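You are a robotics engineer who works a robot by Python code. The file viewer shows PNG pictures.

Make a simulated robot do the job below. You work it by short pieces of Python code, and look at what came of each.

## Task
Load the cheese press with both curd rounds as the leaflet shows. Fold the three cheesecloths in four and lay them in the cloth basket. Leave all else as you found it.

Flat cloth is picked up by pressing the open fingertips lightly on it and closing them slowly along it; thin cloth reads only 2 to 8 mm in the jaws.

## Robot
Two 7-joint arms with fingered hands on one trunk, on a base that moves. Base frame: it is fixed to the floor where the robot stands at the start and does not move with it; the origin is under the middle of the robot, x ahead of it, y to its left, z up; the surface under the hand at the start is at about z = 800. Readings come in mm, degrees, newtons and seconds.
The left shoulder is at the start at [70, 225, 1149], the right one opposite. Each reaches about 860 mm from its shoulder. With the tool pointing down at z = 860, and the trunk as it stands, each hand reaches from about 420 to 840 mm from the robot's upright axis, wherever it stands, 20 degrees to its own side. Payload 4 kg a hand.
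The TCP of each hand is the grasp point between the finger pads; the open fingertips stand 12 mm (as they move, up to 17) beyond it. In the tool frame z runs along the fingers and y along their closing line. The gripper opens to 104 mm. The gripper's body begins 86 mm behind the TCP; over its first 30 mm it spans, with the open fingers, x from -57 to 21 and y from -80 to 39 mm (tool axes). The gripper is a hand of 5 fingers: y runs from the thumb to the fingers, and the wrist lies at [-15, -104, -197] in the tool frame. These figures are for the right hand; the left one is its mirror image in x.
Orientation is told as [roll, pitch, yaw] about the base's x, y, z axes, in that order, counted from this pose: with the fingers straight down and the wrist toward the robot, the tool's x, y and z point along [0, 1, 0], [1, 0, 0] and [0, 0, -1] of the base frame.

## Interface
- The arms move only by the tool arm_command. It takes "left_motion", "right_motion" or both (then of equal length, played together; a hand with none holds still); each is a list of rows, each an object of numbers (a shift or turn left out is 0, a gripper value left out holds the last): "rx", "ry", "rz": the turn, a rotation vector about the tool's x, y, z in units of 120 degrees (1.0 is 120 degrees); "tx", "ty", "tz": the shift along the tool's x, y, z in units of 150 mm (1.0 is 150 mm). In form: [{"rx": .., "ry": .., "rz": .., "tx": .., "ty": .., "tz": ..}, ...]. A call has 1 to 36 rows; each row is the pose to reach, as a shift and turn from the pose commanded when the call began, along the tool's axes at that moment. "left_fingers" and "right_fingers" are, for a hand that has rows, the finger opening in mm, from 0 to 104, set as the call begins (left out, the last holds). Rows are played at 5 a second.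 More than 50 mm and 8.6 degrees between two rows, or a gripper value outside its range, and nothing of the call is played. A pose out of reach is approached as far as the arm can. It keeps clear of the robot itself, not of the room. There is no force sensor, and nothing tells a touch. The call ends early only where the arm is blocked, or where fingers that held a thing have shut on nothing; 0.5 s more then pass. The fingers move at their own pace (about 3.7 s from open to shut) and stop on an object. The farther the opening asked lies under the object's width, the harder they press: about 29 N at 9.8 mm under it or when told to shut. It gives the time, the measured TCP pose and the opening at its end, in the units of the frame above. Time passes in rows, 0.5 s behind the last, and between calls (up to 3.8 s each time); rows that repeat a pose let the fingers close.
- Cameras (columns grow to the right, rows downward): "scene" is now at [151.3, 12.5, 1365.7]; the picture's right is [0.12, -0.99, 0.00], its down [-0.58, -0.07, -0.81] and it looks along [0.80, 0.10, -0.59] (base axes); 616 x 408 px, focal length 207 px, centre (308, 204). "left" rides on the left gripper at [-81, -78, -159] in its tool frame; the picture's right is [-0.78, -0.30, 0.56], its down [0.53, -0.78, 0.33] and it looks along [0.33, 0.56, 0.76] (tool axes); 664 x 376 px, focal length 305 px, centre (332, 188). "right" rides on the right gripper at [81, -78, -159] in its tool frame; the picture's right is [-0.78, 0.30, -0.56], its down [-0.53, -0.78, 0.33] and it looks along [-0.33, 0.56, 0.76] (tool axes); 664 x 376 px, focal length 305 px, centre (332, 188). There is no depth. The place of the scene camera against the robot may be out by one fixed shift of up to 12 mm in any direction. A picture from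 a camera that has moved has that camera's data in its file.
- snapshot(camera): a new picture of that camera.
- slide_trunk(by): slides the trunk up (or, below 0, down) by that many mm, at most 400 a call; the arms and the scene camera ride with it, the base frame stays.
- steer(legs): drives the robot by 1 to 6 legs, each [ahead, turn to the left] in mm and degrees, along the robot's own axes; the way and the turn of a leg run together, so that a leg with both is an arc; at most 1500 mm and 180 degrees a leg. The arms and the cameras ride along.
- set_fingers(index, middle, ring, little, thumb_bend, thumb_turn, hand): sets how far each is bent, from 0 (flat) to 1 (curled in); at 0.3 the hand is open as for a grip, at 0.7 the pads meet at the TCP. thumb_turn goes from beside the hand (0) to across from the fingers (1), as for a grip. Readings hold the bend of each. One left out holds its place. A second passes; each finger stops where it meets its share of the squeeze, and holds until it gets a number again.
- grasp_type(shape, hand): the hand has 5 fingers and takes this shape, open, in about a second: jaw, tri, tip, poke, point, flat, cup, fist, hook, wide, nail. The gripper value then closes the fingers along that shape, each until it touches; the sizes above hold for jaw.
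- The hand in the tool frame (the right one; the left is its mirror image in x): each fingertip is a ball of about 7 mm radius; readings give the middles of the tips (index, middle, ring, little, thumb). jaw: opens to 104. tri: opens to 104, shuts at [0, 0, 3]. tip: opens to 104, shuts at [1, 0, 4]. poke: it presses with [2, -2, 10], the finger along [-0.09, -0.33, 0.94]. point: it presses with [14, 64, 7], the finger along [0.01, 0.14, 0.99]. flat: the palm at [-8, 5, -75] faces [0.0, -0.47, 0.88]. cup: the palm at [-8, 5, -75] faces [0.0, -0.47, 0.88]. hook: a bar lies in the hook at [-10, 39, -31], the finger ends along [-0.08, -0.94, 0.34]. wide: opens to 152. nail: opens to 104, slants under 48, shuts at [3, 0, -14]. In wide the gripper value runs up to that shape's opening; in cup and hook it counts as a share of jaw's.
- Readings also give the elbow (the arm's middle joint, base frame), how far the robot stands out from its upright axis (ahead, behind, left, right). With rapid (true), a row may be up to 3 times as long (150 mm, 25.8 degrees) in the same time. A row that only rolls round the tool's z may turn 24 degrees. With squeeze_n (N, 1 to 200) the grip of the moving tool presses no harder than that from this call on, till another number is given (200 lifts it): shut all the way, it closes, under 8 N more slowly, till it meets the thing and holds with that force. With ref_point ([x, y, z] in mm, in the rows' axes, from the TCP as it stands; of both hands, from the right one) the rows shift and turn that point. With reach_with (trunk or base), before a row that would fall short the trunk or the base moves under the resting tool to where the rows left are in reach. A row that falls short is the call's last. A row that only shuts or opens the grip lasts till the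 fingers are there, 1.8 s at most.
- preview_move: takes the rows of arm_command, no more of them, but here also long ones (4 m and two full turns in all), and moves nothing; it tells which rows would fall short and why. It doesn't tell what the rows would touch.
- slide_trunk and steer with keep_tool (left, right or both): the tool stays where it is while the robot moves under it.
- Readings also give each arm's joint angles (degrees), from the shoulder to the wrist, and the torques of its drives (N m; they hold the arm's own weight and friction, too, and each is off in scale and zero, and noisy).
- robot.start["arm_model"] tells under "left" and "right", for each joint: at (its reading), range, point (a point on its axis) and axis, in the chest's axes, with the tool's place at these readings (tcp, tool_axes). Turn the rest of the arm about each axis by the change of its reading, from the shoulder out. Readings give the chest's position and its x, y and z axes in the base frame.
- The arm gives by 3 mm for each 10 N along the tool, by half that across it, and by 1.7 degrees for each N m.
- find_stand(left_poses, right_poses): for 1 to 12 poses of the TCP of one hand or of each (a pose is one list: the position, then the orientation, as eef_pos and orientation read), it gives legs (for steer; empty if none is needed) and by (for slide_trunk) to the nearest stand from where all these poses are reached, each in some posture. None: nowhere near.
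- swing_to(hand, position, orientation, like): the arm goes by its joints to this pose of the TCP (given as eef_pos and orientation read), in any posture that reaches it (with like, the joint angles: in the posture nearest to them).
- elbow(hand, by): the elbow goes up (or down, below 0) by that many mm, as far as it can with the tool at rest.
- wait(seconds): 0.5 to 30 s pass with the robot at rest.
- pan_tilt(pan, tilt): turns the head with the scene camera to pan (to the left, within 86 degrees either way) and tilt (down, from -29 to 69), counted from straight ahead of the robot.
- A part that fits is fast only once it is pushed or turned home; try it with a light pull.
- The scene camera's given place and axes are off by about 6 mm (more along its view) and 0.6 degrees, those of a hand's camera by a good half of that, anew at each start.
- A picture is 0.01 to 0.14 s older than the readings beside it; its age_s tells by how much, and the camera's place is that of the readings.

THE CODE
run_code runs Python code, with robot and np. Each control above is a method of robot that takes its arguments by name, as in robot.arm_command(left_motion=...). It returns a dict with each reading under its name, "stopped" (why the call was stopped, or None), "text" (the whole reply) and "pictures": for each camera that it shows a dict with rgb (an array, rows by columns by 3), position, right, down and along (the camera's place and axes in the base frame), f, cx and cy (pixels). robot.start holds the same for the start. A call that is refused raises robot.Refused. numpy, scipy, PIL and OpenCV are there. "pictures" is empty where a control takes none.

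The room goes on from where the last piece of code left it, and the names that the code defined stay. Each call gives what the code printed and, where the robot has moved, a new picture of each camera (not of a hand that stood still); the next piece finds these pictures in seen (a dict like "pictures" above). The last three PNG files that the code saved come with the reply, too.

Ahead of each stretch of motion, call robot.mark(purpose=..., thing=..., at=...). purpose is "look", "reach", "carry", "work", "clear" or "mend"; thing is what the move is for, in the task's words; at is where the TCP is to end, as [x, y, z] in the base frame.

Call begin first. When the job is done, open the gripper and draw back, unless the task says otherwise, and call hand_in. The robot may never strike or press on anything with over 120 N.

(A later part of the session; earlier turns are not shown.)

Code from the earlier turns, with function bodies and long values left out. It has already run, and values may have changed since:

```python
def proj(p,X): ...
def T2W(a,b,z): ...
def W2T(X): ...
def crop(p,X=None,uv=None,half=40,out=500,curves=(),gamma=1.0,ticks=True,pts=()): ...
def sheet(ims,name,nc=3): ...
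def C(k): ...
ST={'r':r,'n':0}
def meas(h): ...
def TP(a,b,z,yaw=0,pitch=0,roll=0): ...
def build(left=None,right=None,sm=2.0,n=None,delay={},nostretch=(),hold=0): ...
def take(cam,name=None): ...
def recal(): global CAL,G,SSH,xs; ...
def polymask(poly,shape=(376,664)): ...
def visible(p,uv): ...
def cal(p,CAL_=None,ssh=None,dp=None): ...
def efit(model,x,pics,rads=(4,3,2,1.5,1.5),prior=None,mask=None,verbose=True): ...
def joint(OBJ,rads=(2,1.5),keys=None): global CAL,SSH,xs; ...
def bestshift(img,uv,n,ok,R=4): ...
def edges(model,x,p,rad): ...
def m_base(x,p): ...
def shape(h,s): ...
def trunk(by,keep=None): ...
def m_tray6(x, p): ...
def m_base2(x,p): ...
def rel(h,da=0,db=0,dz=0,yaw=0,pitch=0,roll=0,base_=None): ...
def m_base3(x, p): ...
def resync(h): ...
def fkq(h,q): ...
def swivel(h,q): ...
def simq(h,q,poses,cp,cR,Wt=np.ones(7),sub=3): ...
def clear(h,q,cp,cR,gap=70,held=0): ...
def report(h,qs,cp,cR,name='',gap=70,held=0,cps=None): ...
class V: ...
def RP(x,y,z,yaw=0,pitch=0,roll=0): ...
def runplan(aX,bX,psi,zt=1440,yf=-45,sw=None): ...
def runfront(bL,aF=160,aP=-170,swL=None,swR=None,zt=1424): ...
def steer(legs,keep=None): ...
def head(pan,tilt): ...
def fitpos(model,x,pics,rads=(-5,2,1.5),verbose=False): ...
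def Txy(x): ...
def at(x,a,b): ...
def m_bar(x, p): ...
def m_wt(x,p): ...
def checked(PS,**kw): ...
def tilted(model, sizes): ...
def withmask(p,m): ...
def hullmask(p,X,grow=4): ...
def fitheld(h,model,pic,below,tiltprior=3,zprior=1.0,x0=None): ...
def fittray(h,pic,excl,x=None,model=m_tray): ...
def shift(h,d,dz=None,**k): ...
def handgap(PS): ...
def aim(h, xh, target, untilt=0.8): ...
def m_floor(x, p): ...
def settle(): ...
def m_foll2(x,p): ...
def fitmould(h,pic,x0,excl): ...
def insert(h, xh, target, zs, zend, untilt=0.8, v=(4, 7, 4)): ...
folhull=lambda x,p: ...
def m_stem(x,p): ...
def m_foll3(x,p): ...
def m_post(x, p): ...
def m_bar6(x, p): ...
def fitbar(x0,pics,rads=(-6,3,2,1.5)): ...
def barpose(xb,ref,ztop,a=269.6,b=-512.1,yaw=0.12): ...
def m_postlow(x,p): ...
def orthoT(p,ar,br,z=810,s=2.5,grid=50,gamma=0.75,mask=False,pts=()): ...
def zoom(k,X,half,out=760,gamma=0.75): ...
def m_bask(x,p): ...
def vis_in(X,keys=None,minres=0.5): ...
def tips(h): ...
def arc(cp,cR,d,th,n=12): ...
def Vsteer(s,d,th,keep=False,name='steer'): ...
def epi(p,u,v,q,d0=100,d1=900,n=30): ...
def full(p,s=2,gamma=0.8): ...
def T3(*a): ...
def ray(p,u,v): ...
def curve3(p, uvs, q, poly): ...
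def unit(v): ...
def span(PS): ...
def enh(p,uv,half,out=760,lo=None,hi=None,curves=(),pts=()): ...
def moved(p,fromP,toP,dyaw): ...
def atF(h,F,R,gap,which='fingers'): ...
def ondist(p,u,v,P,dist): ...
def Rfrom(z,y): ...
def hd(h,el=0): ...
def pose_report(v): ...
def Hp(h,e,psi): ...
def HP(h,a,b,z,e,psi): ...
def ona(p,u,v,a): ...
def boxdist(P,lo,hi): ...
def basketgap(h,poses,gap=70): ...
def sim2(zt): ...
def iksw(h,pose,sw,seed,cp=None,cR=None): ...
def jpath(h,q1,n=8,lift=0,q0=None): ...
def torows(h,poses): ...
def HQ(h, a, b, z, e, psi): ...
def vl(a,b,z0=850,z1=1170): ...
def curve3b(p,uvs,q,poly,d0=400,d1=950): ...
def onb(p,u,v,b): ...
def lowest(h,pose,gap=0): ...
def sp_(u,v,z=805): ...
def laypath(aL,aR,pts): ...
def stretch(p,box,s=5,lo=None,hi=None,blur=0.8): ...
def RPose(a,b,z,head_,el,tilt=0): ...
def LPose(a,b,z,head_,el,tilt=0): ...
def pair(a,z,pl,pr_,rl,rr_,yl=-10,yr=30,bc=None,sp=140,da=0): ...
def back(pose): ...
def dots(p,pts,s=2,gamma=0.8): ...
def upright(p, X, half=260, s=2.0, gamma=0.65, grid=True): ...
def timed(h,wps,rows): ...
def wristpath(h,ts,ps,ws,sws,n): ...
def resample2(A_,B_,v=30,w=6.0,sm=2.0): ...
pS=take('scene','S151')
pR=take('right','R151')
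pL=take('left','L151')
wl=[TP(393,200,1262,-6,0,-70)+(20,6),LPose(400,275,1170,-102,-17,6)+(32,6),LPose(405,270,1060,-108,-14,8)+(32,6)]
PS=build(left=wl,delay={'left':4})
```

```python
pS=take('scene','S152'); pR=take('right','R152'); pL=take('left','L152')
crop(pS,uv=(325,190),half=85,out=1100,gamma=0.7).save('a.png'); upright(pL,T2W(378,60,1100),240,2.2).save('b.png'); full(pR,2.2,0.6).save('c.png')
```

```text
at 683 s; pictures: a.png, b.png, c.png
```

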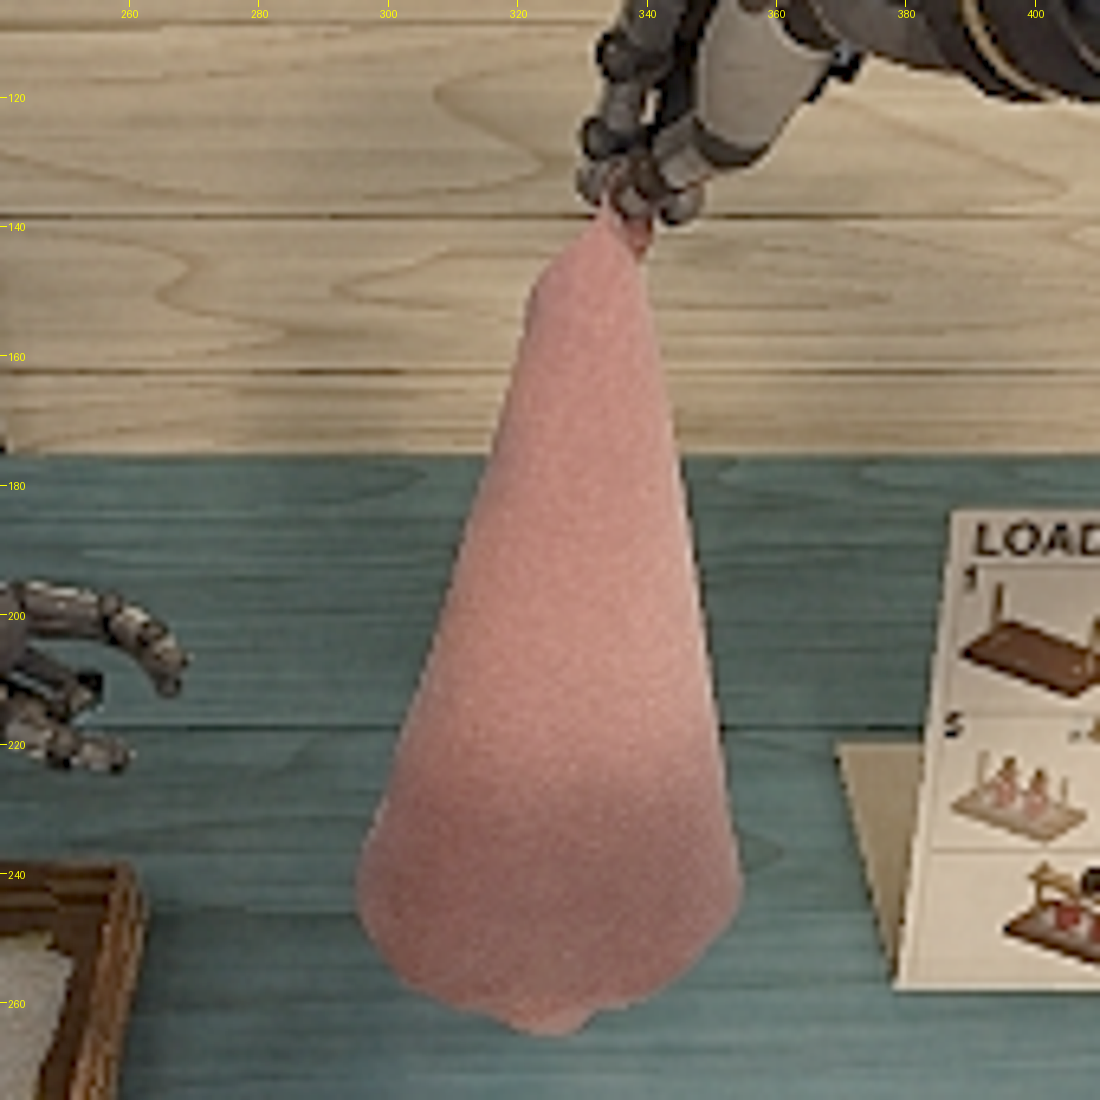

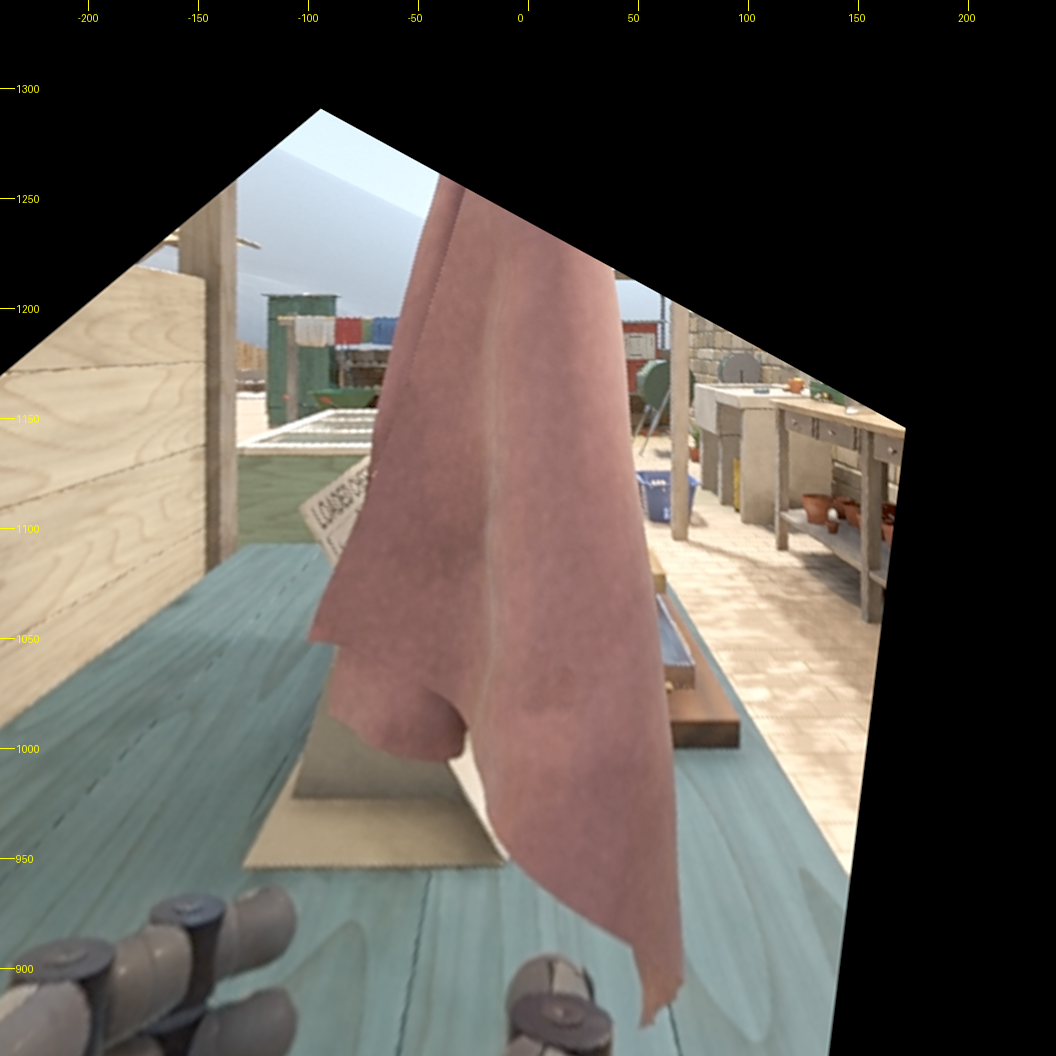

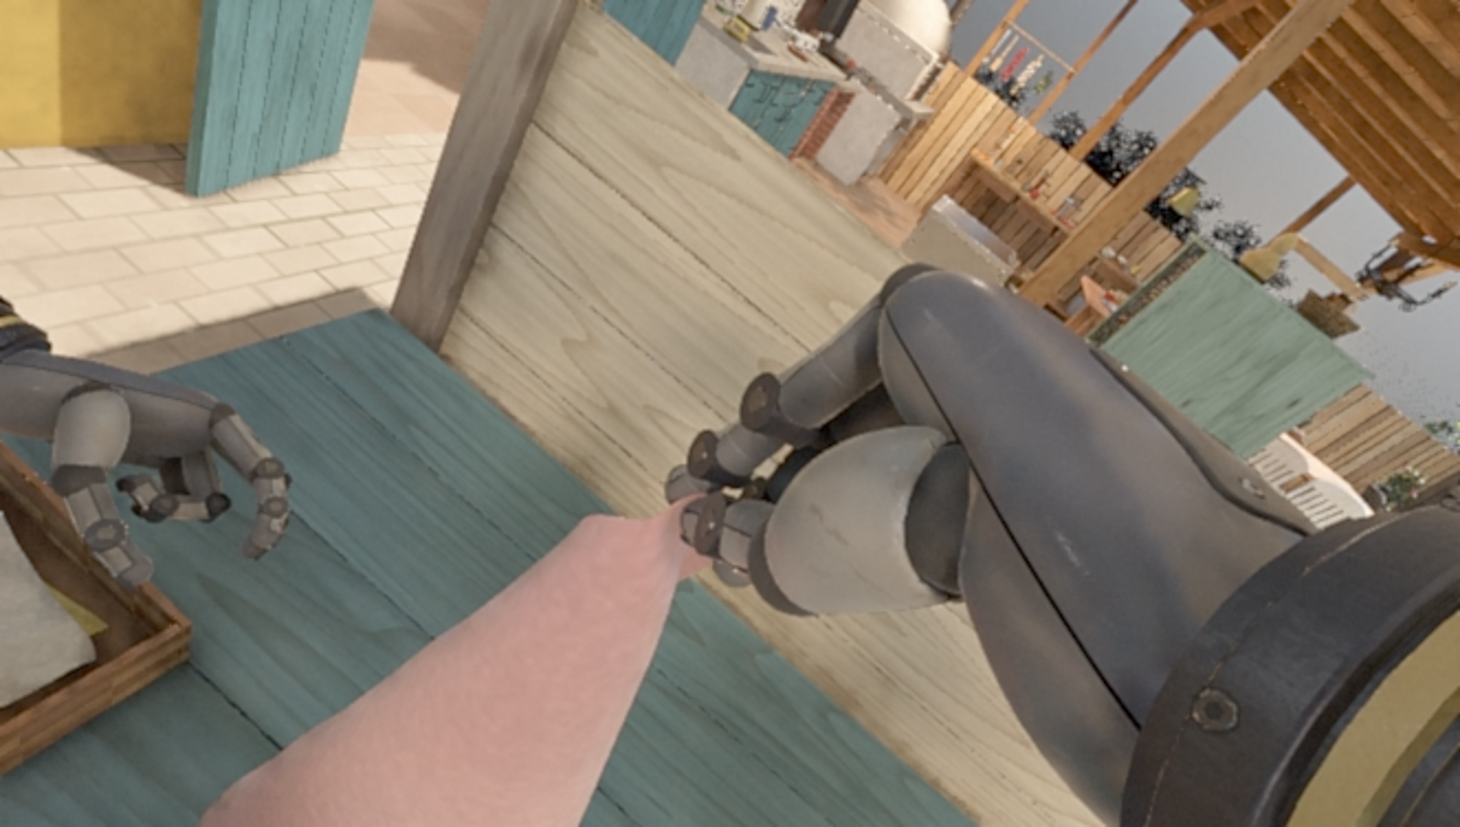

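```python
pL2=take('left','L153'); pS2=take('scene','S153')
crop(pL2,uv=(430,215),half=75,out=1100,gamma=0.6).save('a.png'); crop(C('R152'),uv=(315,240),half=40,out=900,gamma=0.6).save('b.png')
pin=meas('right')[0]; print(W2T(np.array(pL2['position'])))
for nm,(u,v) in dict(F=(383,196),h=(412,222),D=(371,299)).items():
    o,d=ray(pL2,u,v); print(nm,[(np.round(W2T(o+k*d)).astype(int).tolist(),int(np.linalg.norm(o+k*d-pin)),np.round(proj(pS2,o+k*d)).astype(int).tolist()) for k in (320,350,380,410,440,470)])
```

```text
[ 379.71  419.09 1184.33]
F [([439, 143, 1034], 332, [302, 212]), ([445, 117, 1020], 342, [310, 213]), ([451, 91, 1005], 353, [317, 215]), ([456, 66, 991], 367, [324, 216]), ([462, 40, 977], 382, [331, 217]), ([467, 14, 963], 399, [338, 218])]
h [([403, 132, 1044], 315, [305, 219]), ([406, 106, 1031], 323, [313, 221]), ([408, 79, 1018], 334, [321, 223]), ([410, 52, 1005], 347, [329, 224]), ([412, 25, 991], 362, [337, 226]), ([414, -2, 978], 378, [344, 228])]
D [([353, 170, 985], 382, [293, 242]), ([350, 147, 967], 394, [301, 246]), ([348, 123, 948], 408, [308, 250]), ([345, 100, 929], 424, [315, 253]), ([343, 77, 911], 441, [321, 256]), ([340, 53, 892], 459, [328, 260])]
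at 688 s; pictures: a.png, b.png
```

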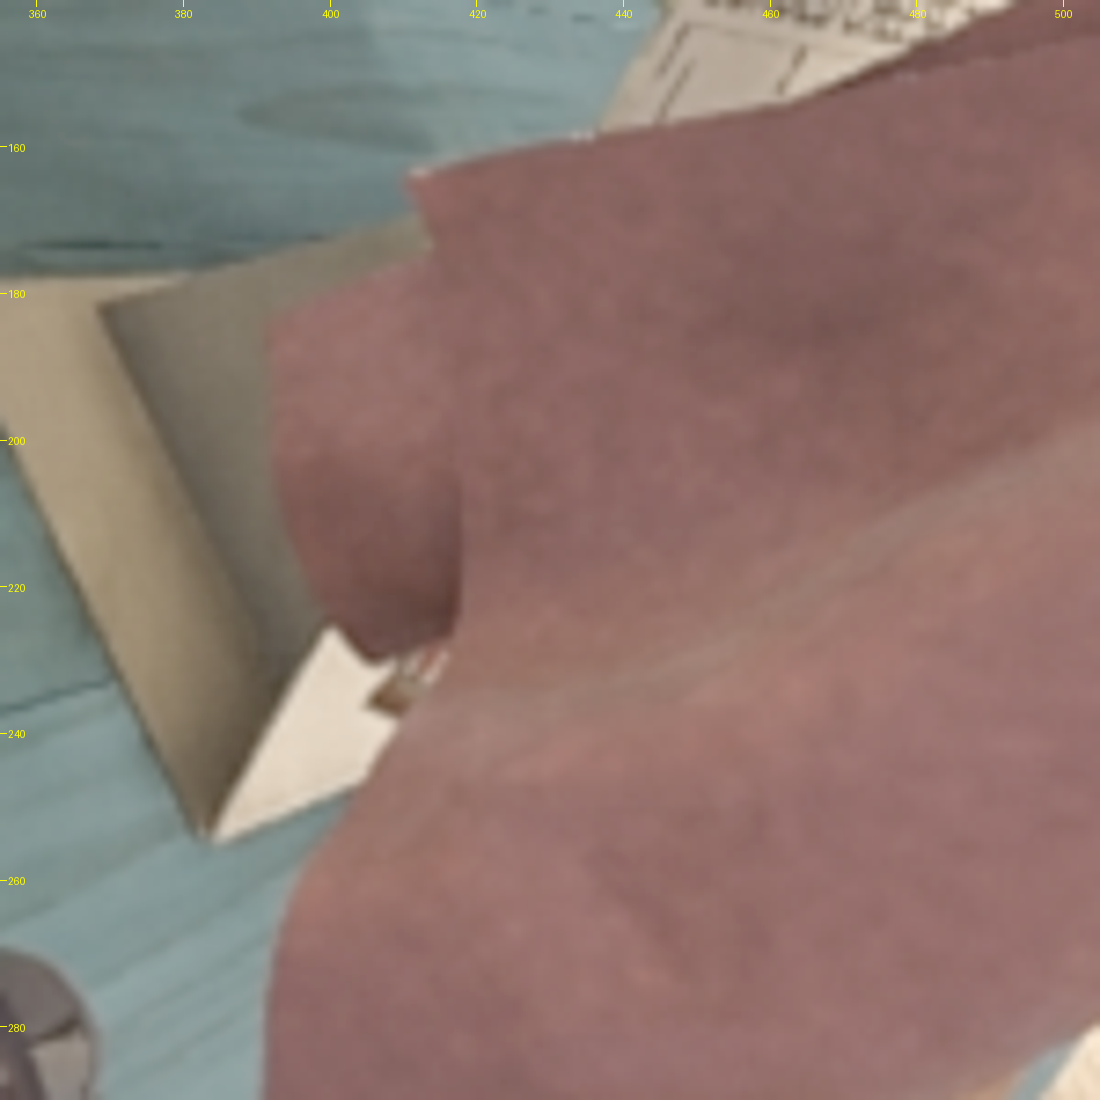

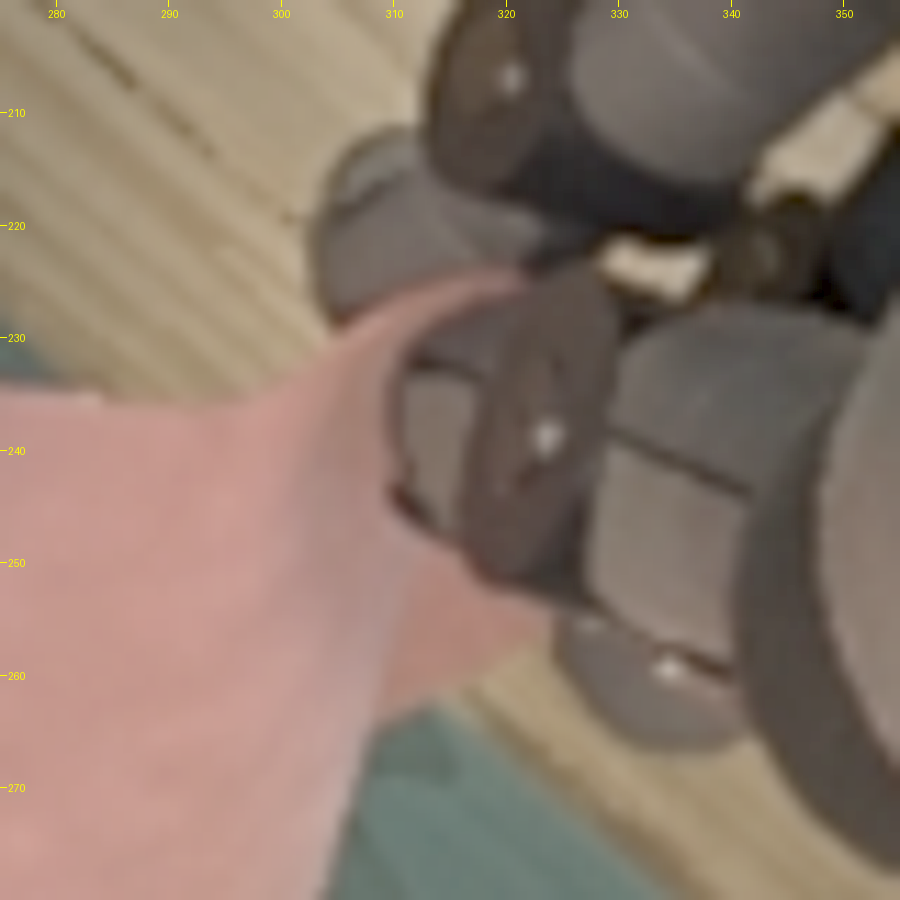

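```python
o,d=ray(pL2,409.5,164); print([(np.round(W2T(o+k*d)).astype(int).tolist(),int(np.linalg.norm(o+k*d-pin)),np.round(proj(pS2,o+k*d)).astype(int).tolist()) for k in (320,350,380,410,440,470)])
for yaw,pit,rol in [(85,-22,8),(100,-22,8),(115,-22,8)]:
    v=V('right').go([TP(335,70,1380,yaw,pit,rol)],'y%d'%yaw); pose_report(v)
for hdg in (-120,-135,-145):
    v=V('left').go([LPose(385,150,1070,hdg,-8,5)],'h%d'%hdg); pose_report(v)
```

```text
[([456, 130, 1070], 299, [306, 201]), ([463, 103, 1059], 305, [314, 202]), ([470, 76, 1049], 315, [322, 202]), ([477, 49, 1038], 327, [330, 203]), ([484, 22, 1027], 341, [337, 203]), ([492, -5, 1017], 358, [344, 204])]
y85 (11)     arm leaf 412 post 319 | hand leaf 375 post 510 wall 522 | marg 19 J4 | L 332-454 | sw 66..81 end 66 [ 86  42 -58  97 125 -70 -26]
      elbow [ 191. -311. 1366.] wrist [ 362. -102. 1520.]
y100 (13)    arm leaf 393 post 316 | hand leaf 375 post 509 wall 504 | marg 19 J4 | L 332-496 | sw 63..81 end 63 [ 86  34 -57  86 132 -83 -39]
      elbow [ 214. -277. 1364.] wrist [ 406.  -89. 1520.]
y115 (15)    arm leaf 382 post 314 | hand leaf 375 post 508 wall 465 | marg 18 J6 | L 332-534 | sw 61..81 end 61 [ 87  27 -57  74 136 -96 -50]
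      elbow [ 235. -238. 1370.] wrist [ 445.  -65. 1520.]
h-120 (5)    arm leaf 504 post 686 | hand leaf 297 post 489 wall 485 | marg 44 J5 | L 527-540 | sw 46..54 end 46 [ 32  26 -37  72 119 -60   1]
      elbow [ 102.  480. 1124.] wrist [ 392.  373. 1092.]
h-135 (6)    arm leaf 483 post 688 | hand leaf 291 post 480 wall 460 | marg 35 J6 | L 530-589 | sw 45..54 end 45 [ 42  19 -41  53 121 -79  -7]
      elbow [ 154.  442. 1149.] wrist [ 449.  363. 1092.]
h-145 (7)    arm leaf 464 post 682 | hand leaf 288 post 474 wall 424 | marg 22 J6 | L 531-621 | sw 45..54 end 45 [ 51  12 -44  36 120 -92 -15]
      elbow [ 192.  403. 1177.] wrist [ 485.  349. 1092.]
at 688 s; pictures: none, as the robot has not moved
```

```python
PS=build(right=[TP(325,55,1380,125,-22,8)+(20,6.5)])
robot.mark(purpose='work',thing='pink cheesecloth',at=list(map(float,T2W(325,55,1380))))
checked(PS); print(ST['r']['right_fingertips'])
```

```text
right(19)    arm leaf 380 post 312 | hand leaf 375 post 502 wall 453 | marg 9 J6 | L 331-546 | sw 61..81 end 61 [  88   24  -57   70  139 -105  -56]
t 692.0 chest [-161.4, 86.4, 1372.6] hd 12.90
right T [ 325.3   55.  1379.9] oriT [  8.  -22.2 125. ] err [ 0.3 -0.  -0.1] gap 0.0 q [  88   25  -57   70  140 -105  -56] elbT [ 240 -227 1373]
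[[9.5, 4.4, 4.5], [-10.4, -8.6, -0.7], [-25.0, -4.7, -66.6], [-36.7, -4.4, -70.3], [1.0, -0.4, 1.7]]
at 692 s; pictures: scene, right
```

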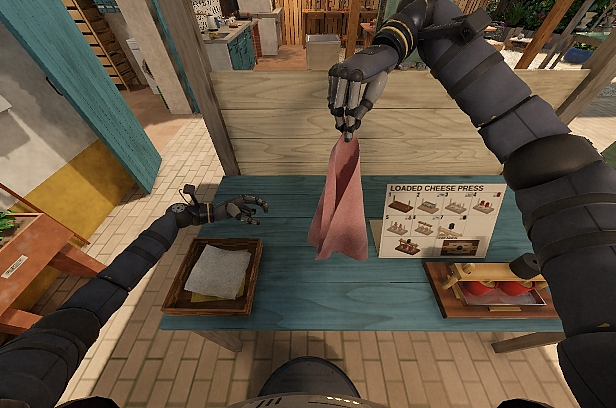

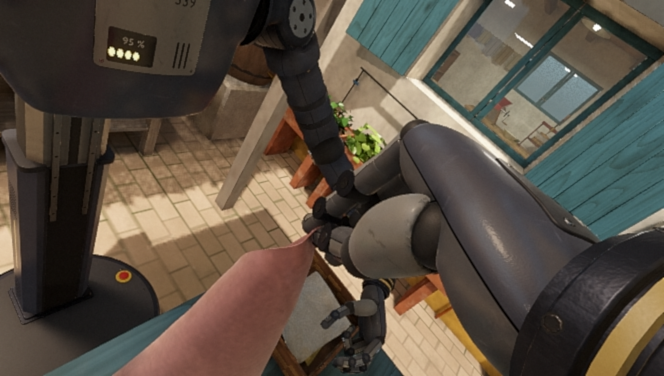

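```python
pS=take('scene','S154'); pR=take('right','R154'); pL=take('left','L154')
crop(pS,uv=(335,205),half=85,out=1100,gamma=0.7).save('a.png'); upright(pL,T2W(325,55,1120),240,2.2).save('b.png'); full(pL,2.2,0.6).save('c.png')
```

```text
at 692 s; pictures: a.png, b.png, c.png
```

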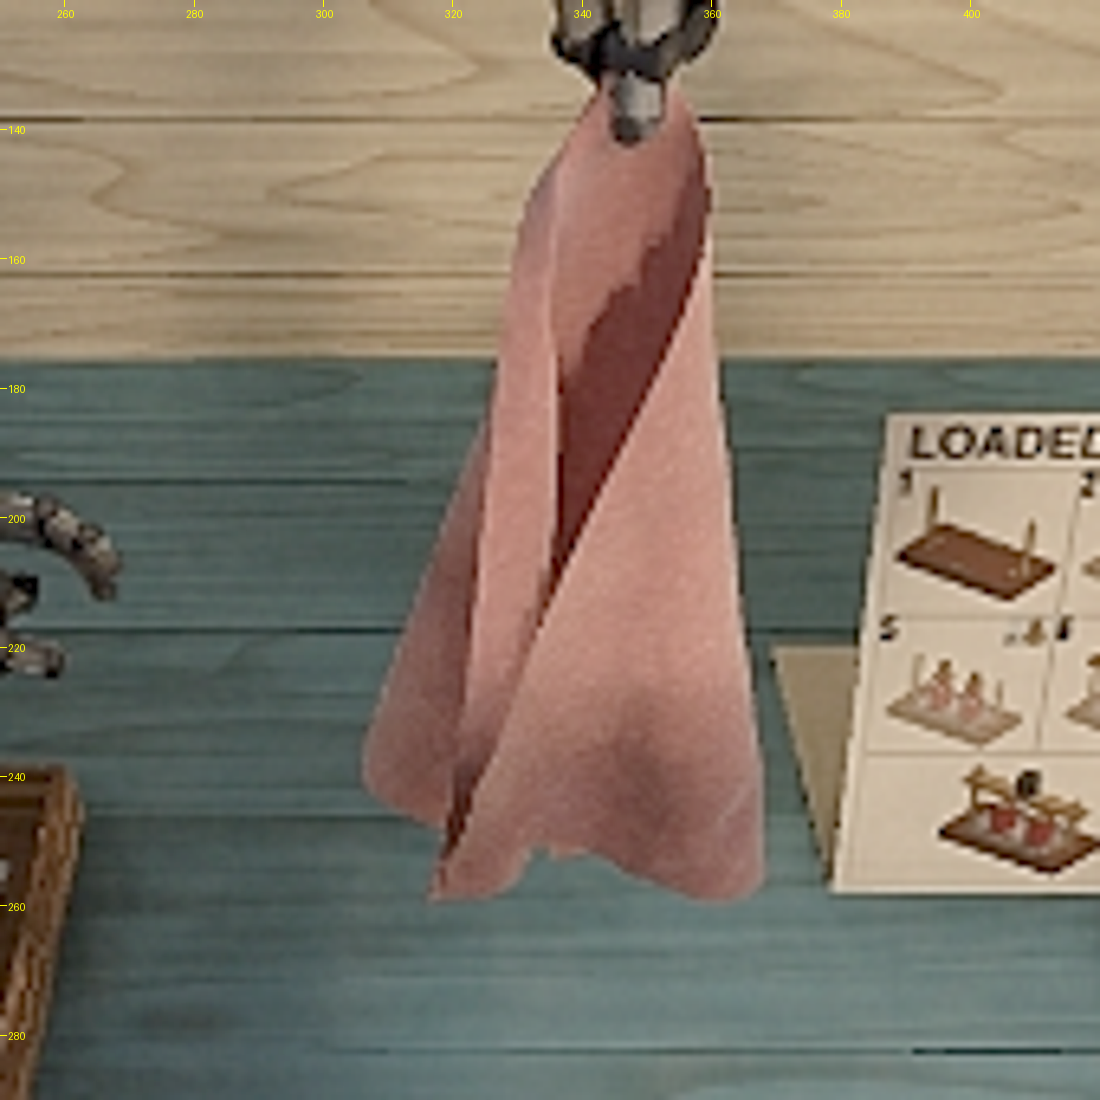

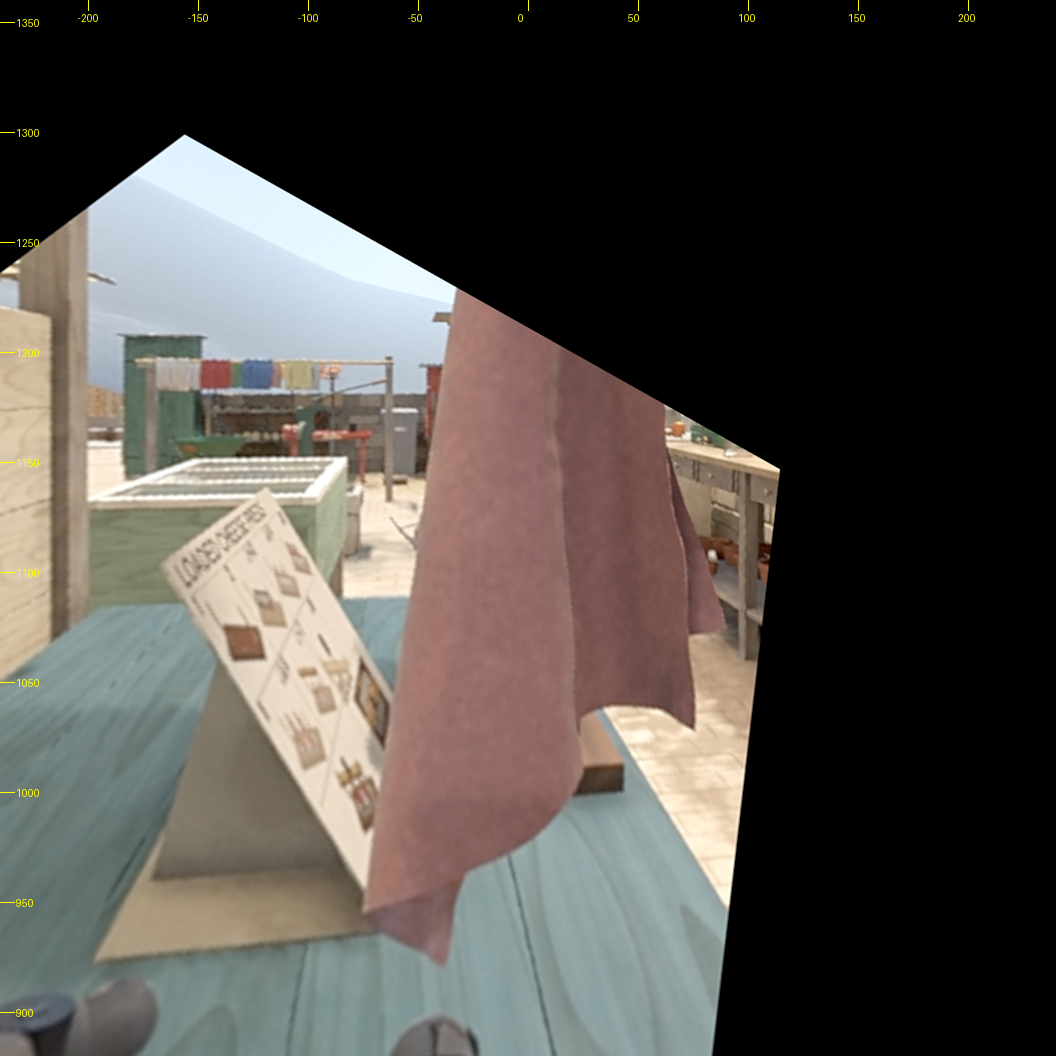

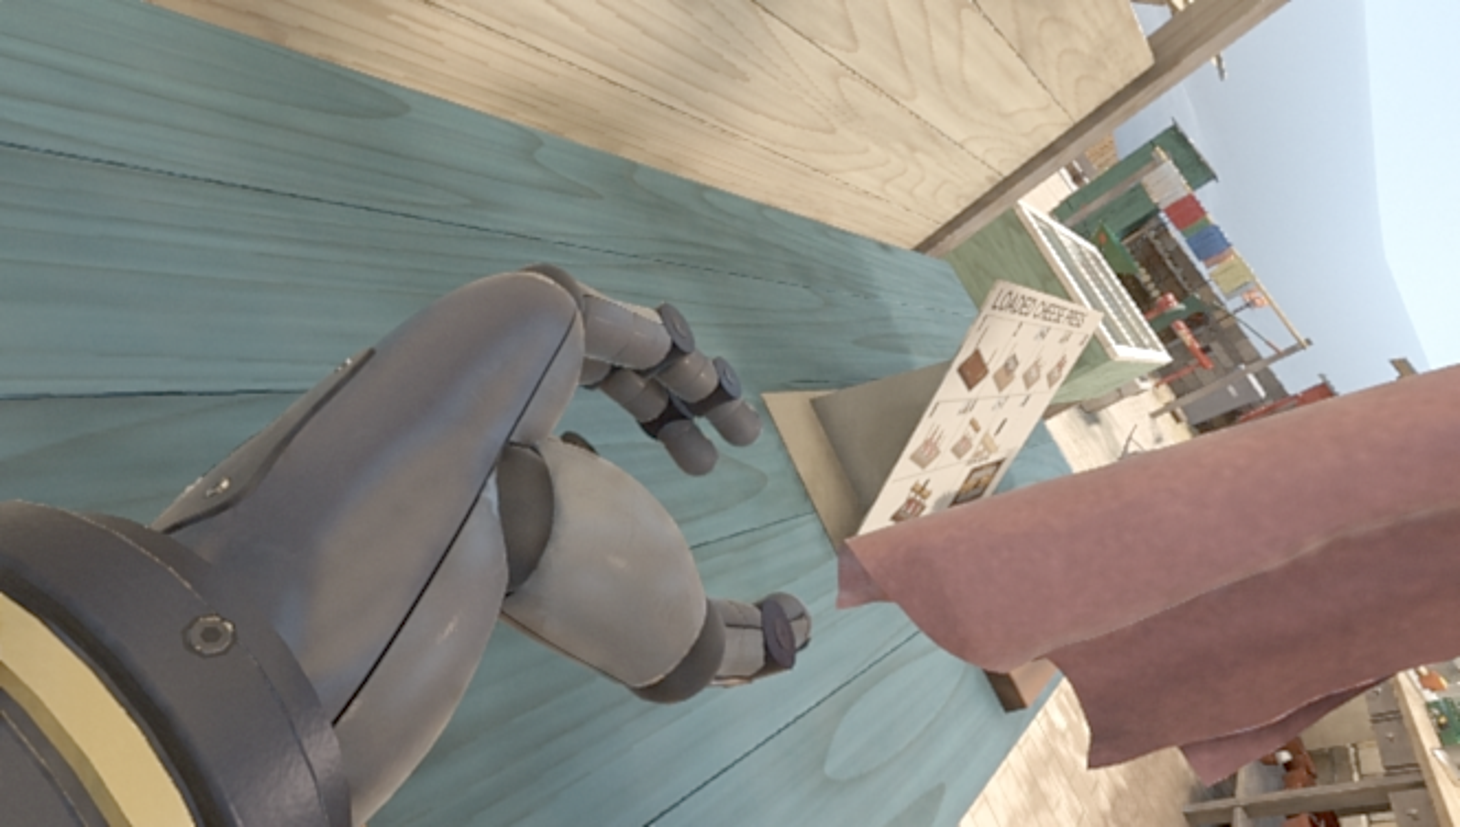

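```python
pS=take('scene','S155'); pL=take('left','L155')
sheet([crop(C('S154'),uv=(335,225),half=50,out=900,gamma=0.7),crop(pS,uv=(335,225),half=50,out=900,gamma=0.7)],'a.png',2); full(pL,2.2,0.6).save('c.png'); print(pS.get('age_s'))
```

```text
0.046
at 692 s; pictures: a.png, c.png
```

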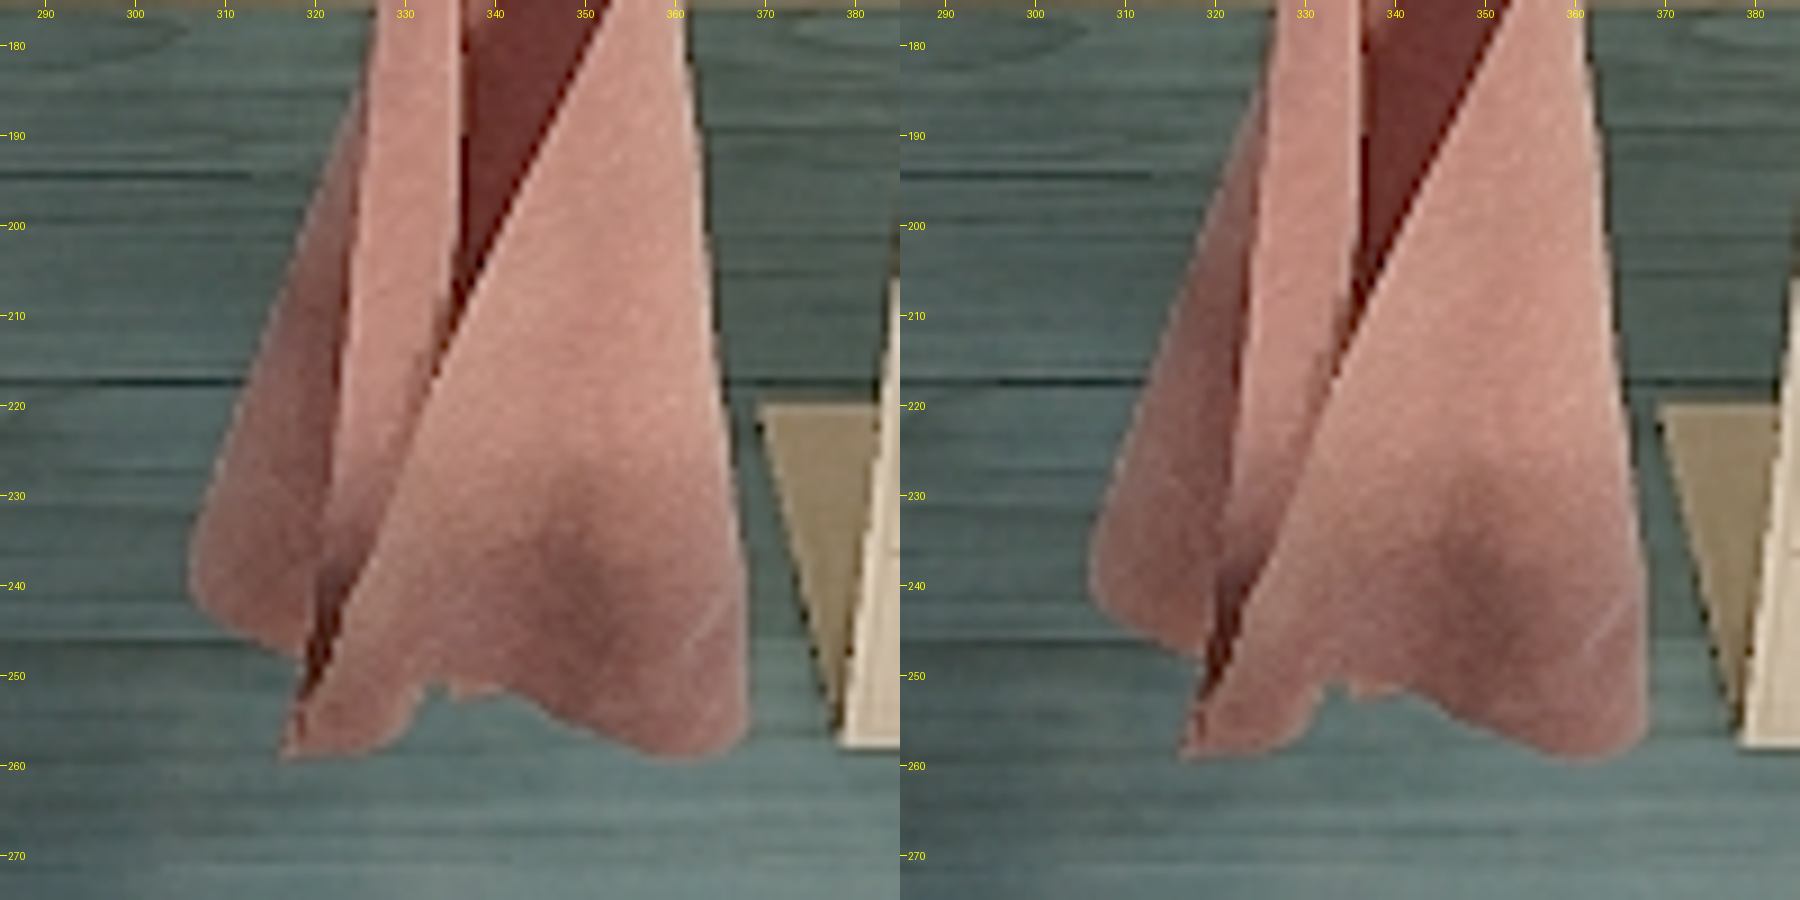

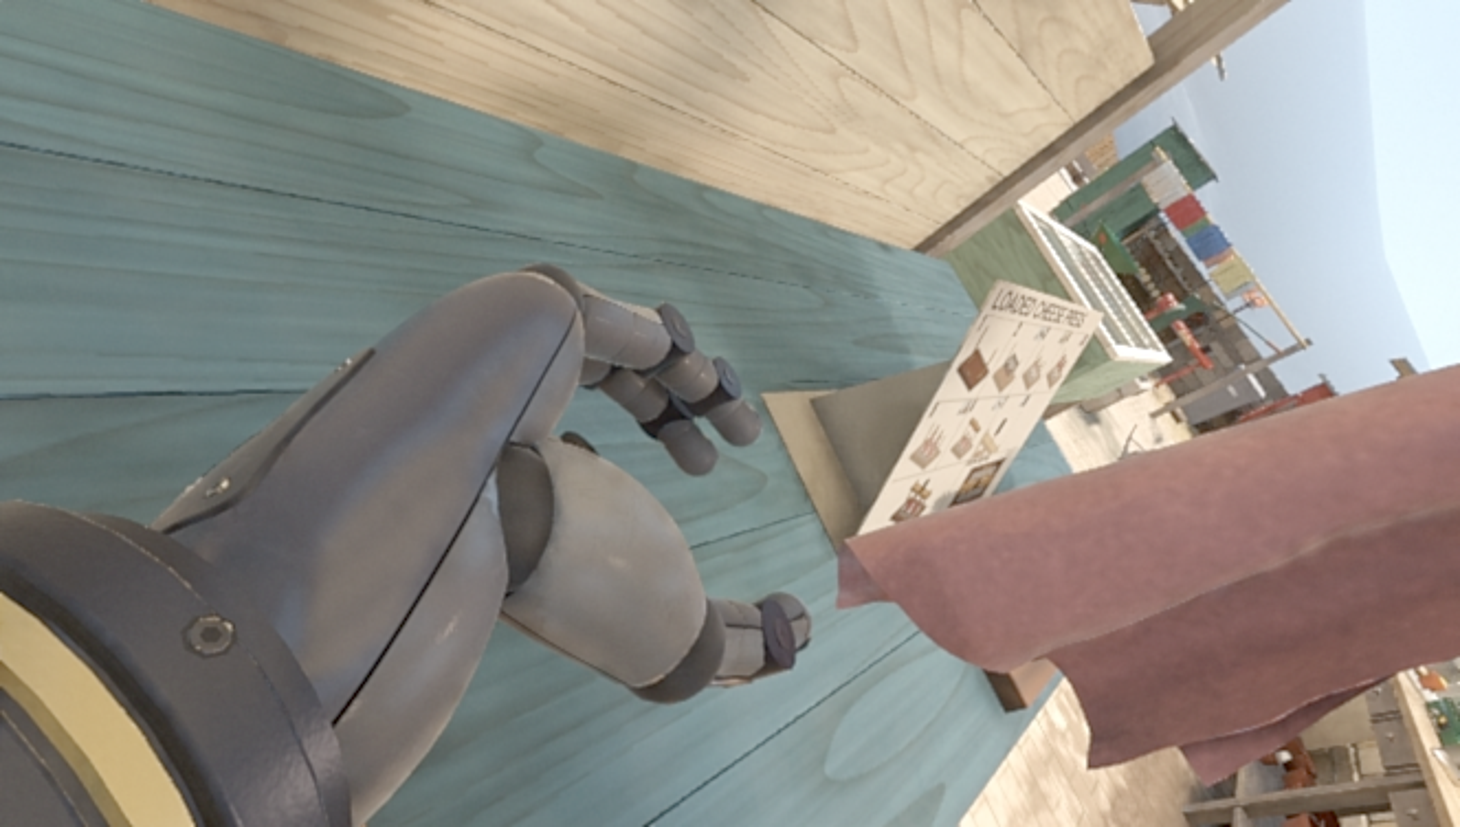

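```python
S_,L_=C('S155'),C('L155'); pin=meas('right')[0]
crop(L_,uv=(545,315),half=70,out=1100,gamma=0.6).save('a.png'); crop(S_,uv=(325,248),half=18,out=900,gamma=0.7).save('b.png')
for nm,a_,b_ in [('N',(316,259.7),(494.5,349)),('F',(318.7,259.7),(548.5,357))]:
    X,res=T3((S_,*a_),(L_,*b_)); print(nm,np.round(X,1),res,round(np.linalg.norm(T2W(*X)-pin)))
print('F edge'); curve3b(L_,[(560,351),(580,340),(600,328),(625,313)],S_,[(318.7,259.7),(319,253),(323,243),(328,231),(333,217),(345,190)],300,480)
print('N edge'); curve3b(L_,[(510,347),(535,339),(565,326),(600,317),(640,305)],S_,[(316,259.7),(319,249),(321,235),(323,215),(326,185)],300,480)
```

```text
N [ 263.2   99.9 1043.3] 0.4 345
F [ 245.3   93.7 1081.5] 2.1 311
F edge
(560, 351) [ 250.4   94.2 1093.9] 0.01
(580, 340) [ 255.1   91.2 1111.9] 0.08
(600, 328) [ 259.7   86.6 1129.2] 0.03
(625, 313) [ 265.    80.9 1149.8] 0.1
N edge
(510, 347) [ 262.3   98.6 1057.6] 0.11
(535, 339) [ 264.    95.8 1080.8] 0.02
(565, 326) [ 268.5   92.7 1107.8] 0.13
(600, 317) [ 269.5   91.5 1134.4] 0.09
(640, 305) [ 271.7   90.4 1162.2] 0.11
at 692 s; pictures: a.png, b.png
```

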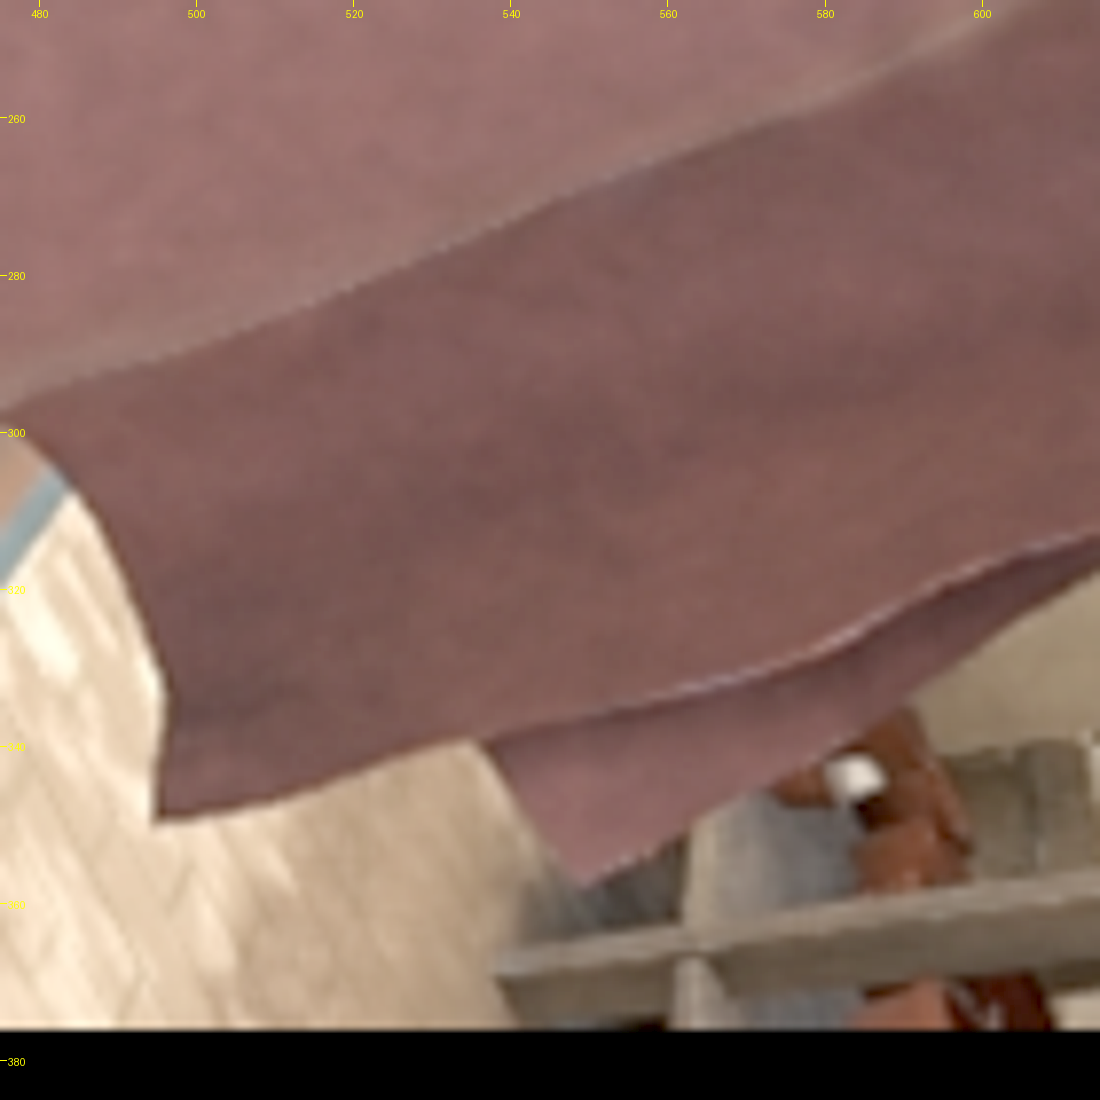

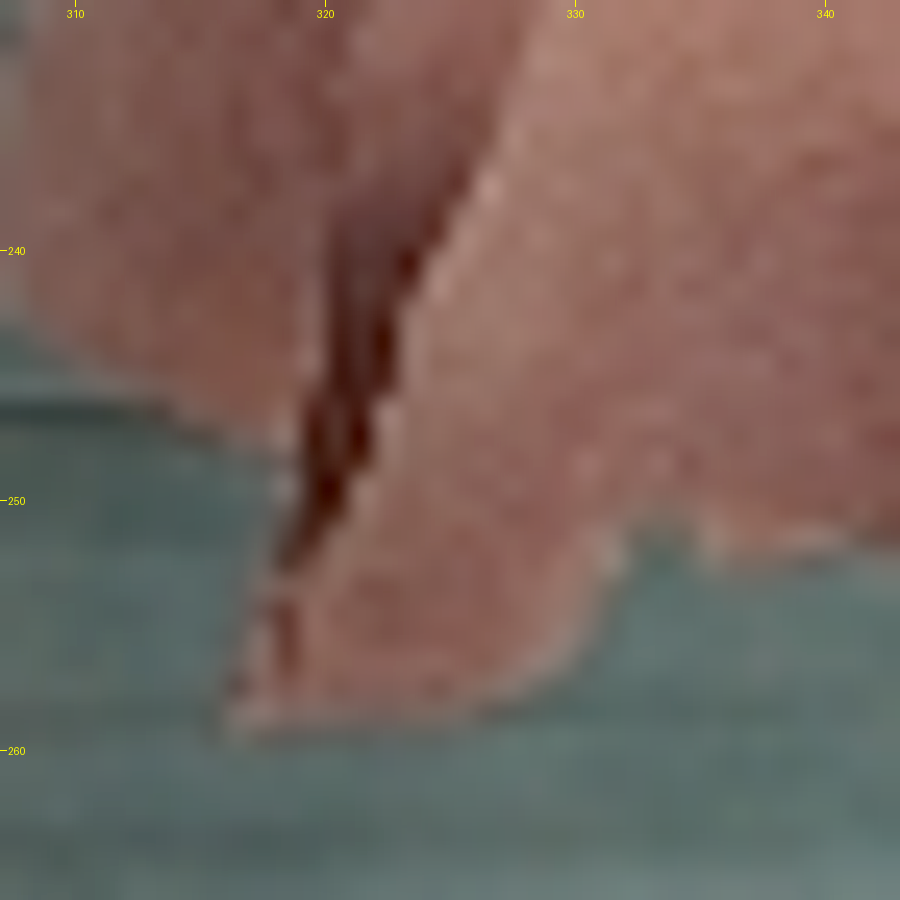

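```python
for hdg in (-85,-92,-100):
    v=V('left').go([LPose(300,220,1085,hdg-6,-10,5),LPose(247,135,1096,hdg,-8,3),LPose(250,80,1096,hdg,-8,3)],'h%d'%hdg)
PS=build(left=[LPose(290,215,1087,-97,-10,5)+(30,6),LPose(246,138,1097,-92,-8,3)+(18,5)])
robot.mark(purpose='reach',thing='second corner of the pink cheesecloth',at=list(map(float,T2W(250,80,1096))))
checked(PS,lf=18)
```

```text
h-85 (9)     arm leaf 527 post 592 | hand leaf 323 post 426 wall 493 | marg 18 J4 | L 328-512 | sw 56..80 end 67 [ 31  45 -83 124 132  31  -4]
h-92 (9)     arm leaf 524 post 600 | hand leaf 319 post 424 wall 493 | marg 21 J4 | L 341-514 | sw 29..67 end 29 [ -5  27 -35 122  51 -22  57]
h-100 (9)    arm leaf 517 post 607 | hand leaf 314 post 418 wall 493 | marg 25 J4 | L 360-516 | sw 47..60 end 47 [  8  37 -46 118  69 -16  50]
left(12)     arm leaf 572 post 657 | hand leaf 366 post 480 wall 491 | marg 20 J4 | L 336-517 | sw 52..66 end 52 [ -3  43 -37 124  65 -12  53]
t 695.3 chest [-161.0, 86.6, 1372.8] hd 12.91
left T [ 247.   138.3 1096.7] oriT [-81.9   3.3  -1.6] err [ 1.   0.3 -0.3] gap 17.3 q [ -4  42 -35 124  66 -13  52] elbT [ -72  558 1120]
at 695 s; pictures: scene, left
```

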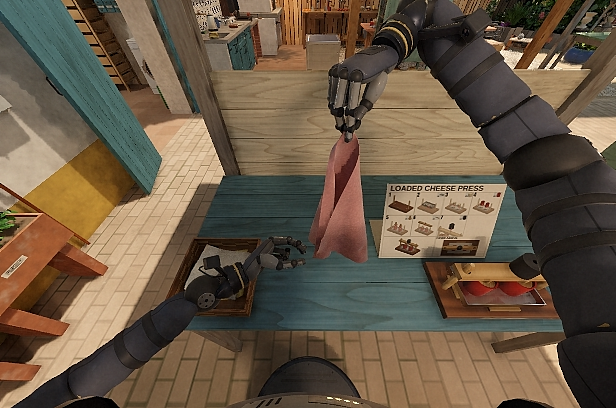

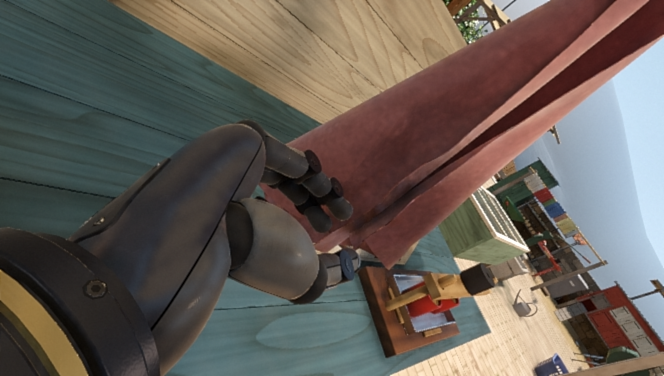

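```python
pS=take('scene','S156'); pL=take('left','L156'); p,R=meas('left')
crop(pL,uv=(420,240),half=125,out=1250,gamma=0.6,pts=[T2W(245.3,93.7,1081.5),T2W(263.2,99.9,1043.3),T2W(255,91,1112),T2W(264,96,1081)]).save('a.png'); crop(pS,uv=(320,245),half=32,out=900,gamma=0.7).save('b.png'); print(W2T(np.array(pL['position'])),ST['r']['left_fingertips'])
```

```text
[ 174.59  287.78 1201.39] [[-8.1, 15.5, 4.4], [9.1, 15.9, 2.7], [25.1, -7.8, -55.8], [36.9, -7.9, -61.9], [-0.1, -16.0, 2.5]]
at 697 s; pictures: a.png, b.png
```

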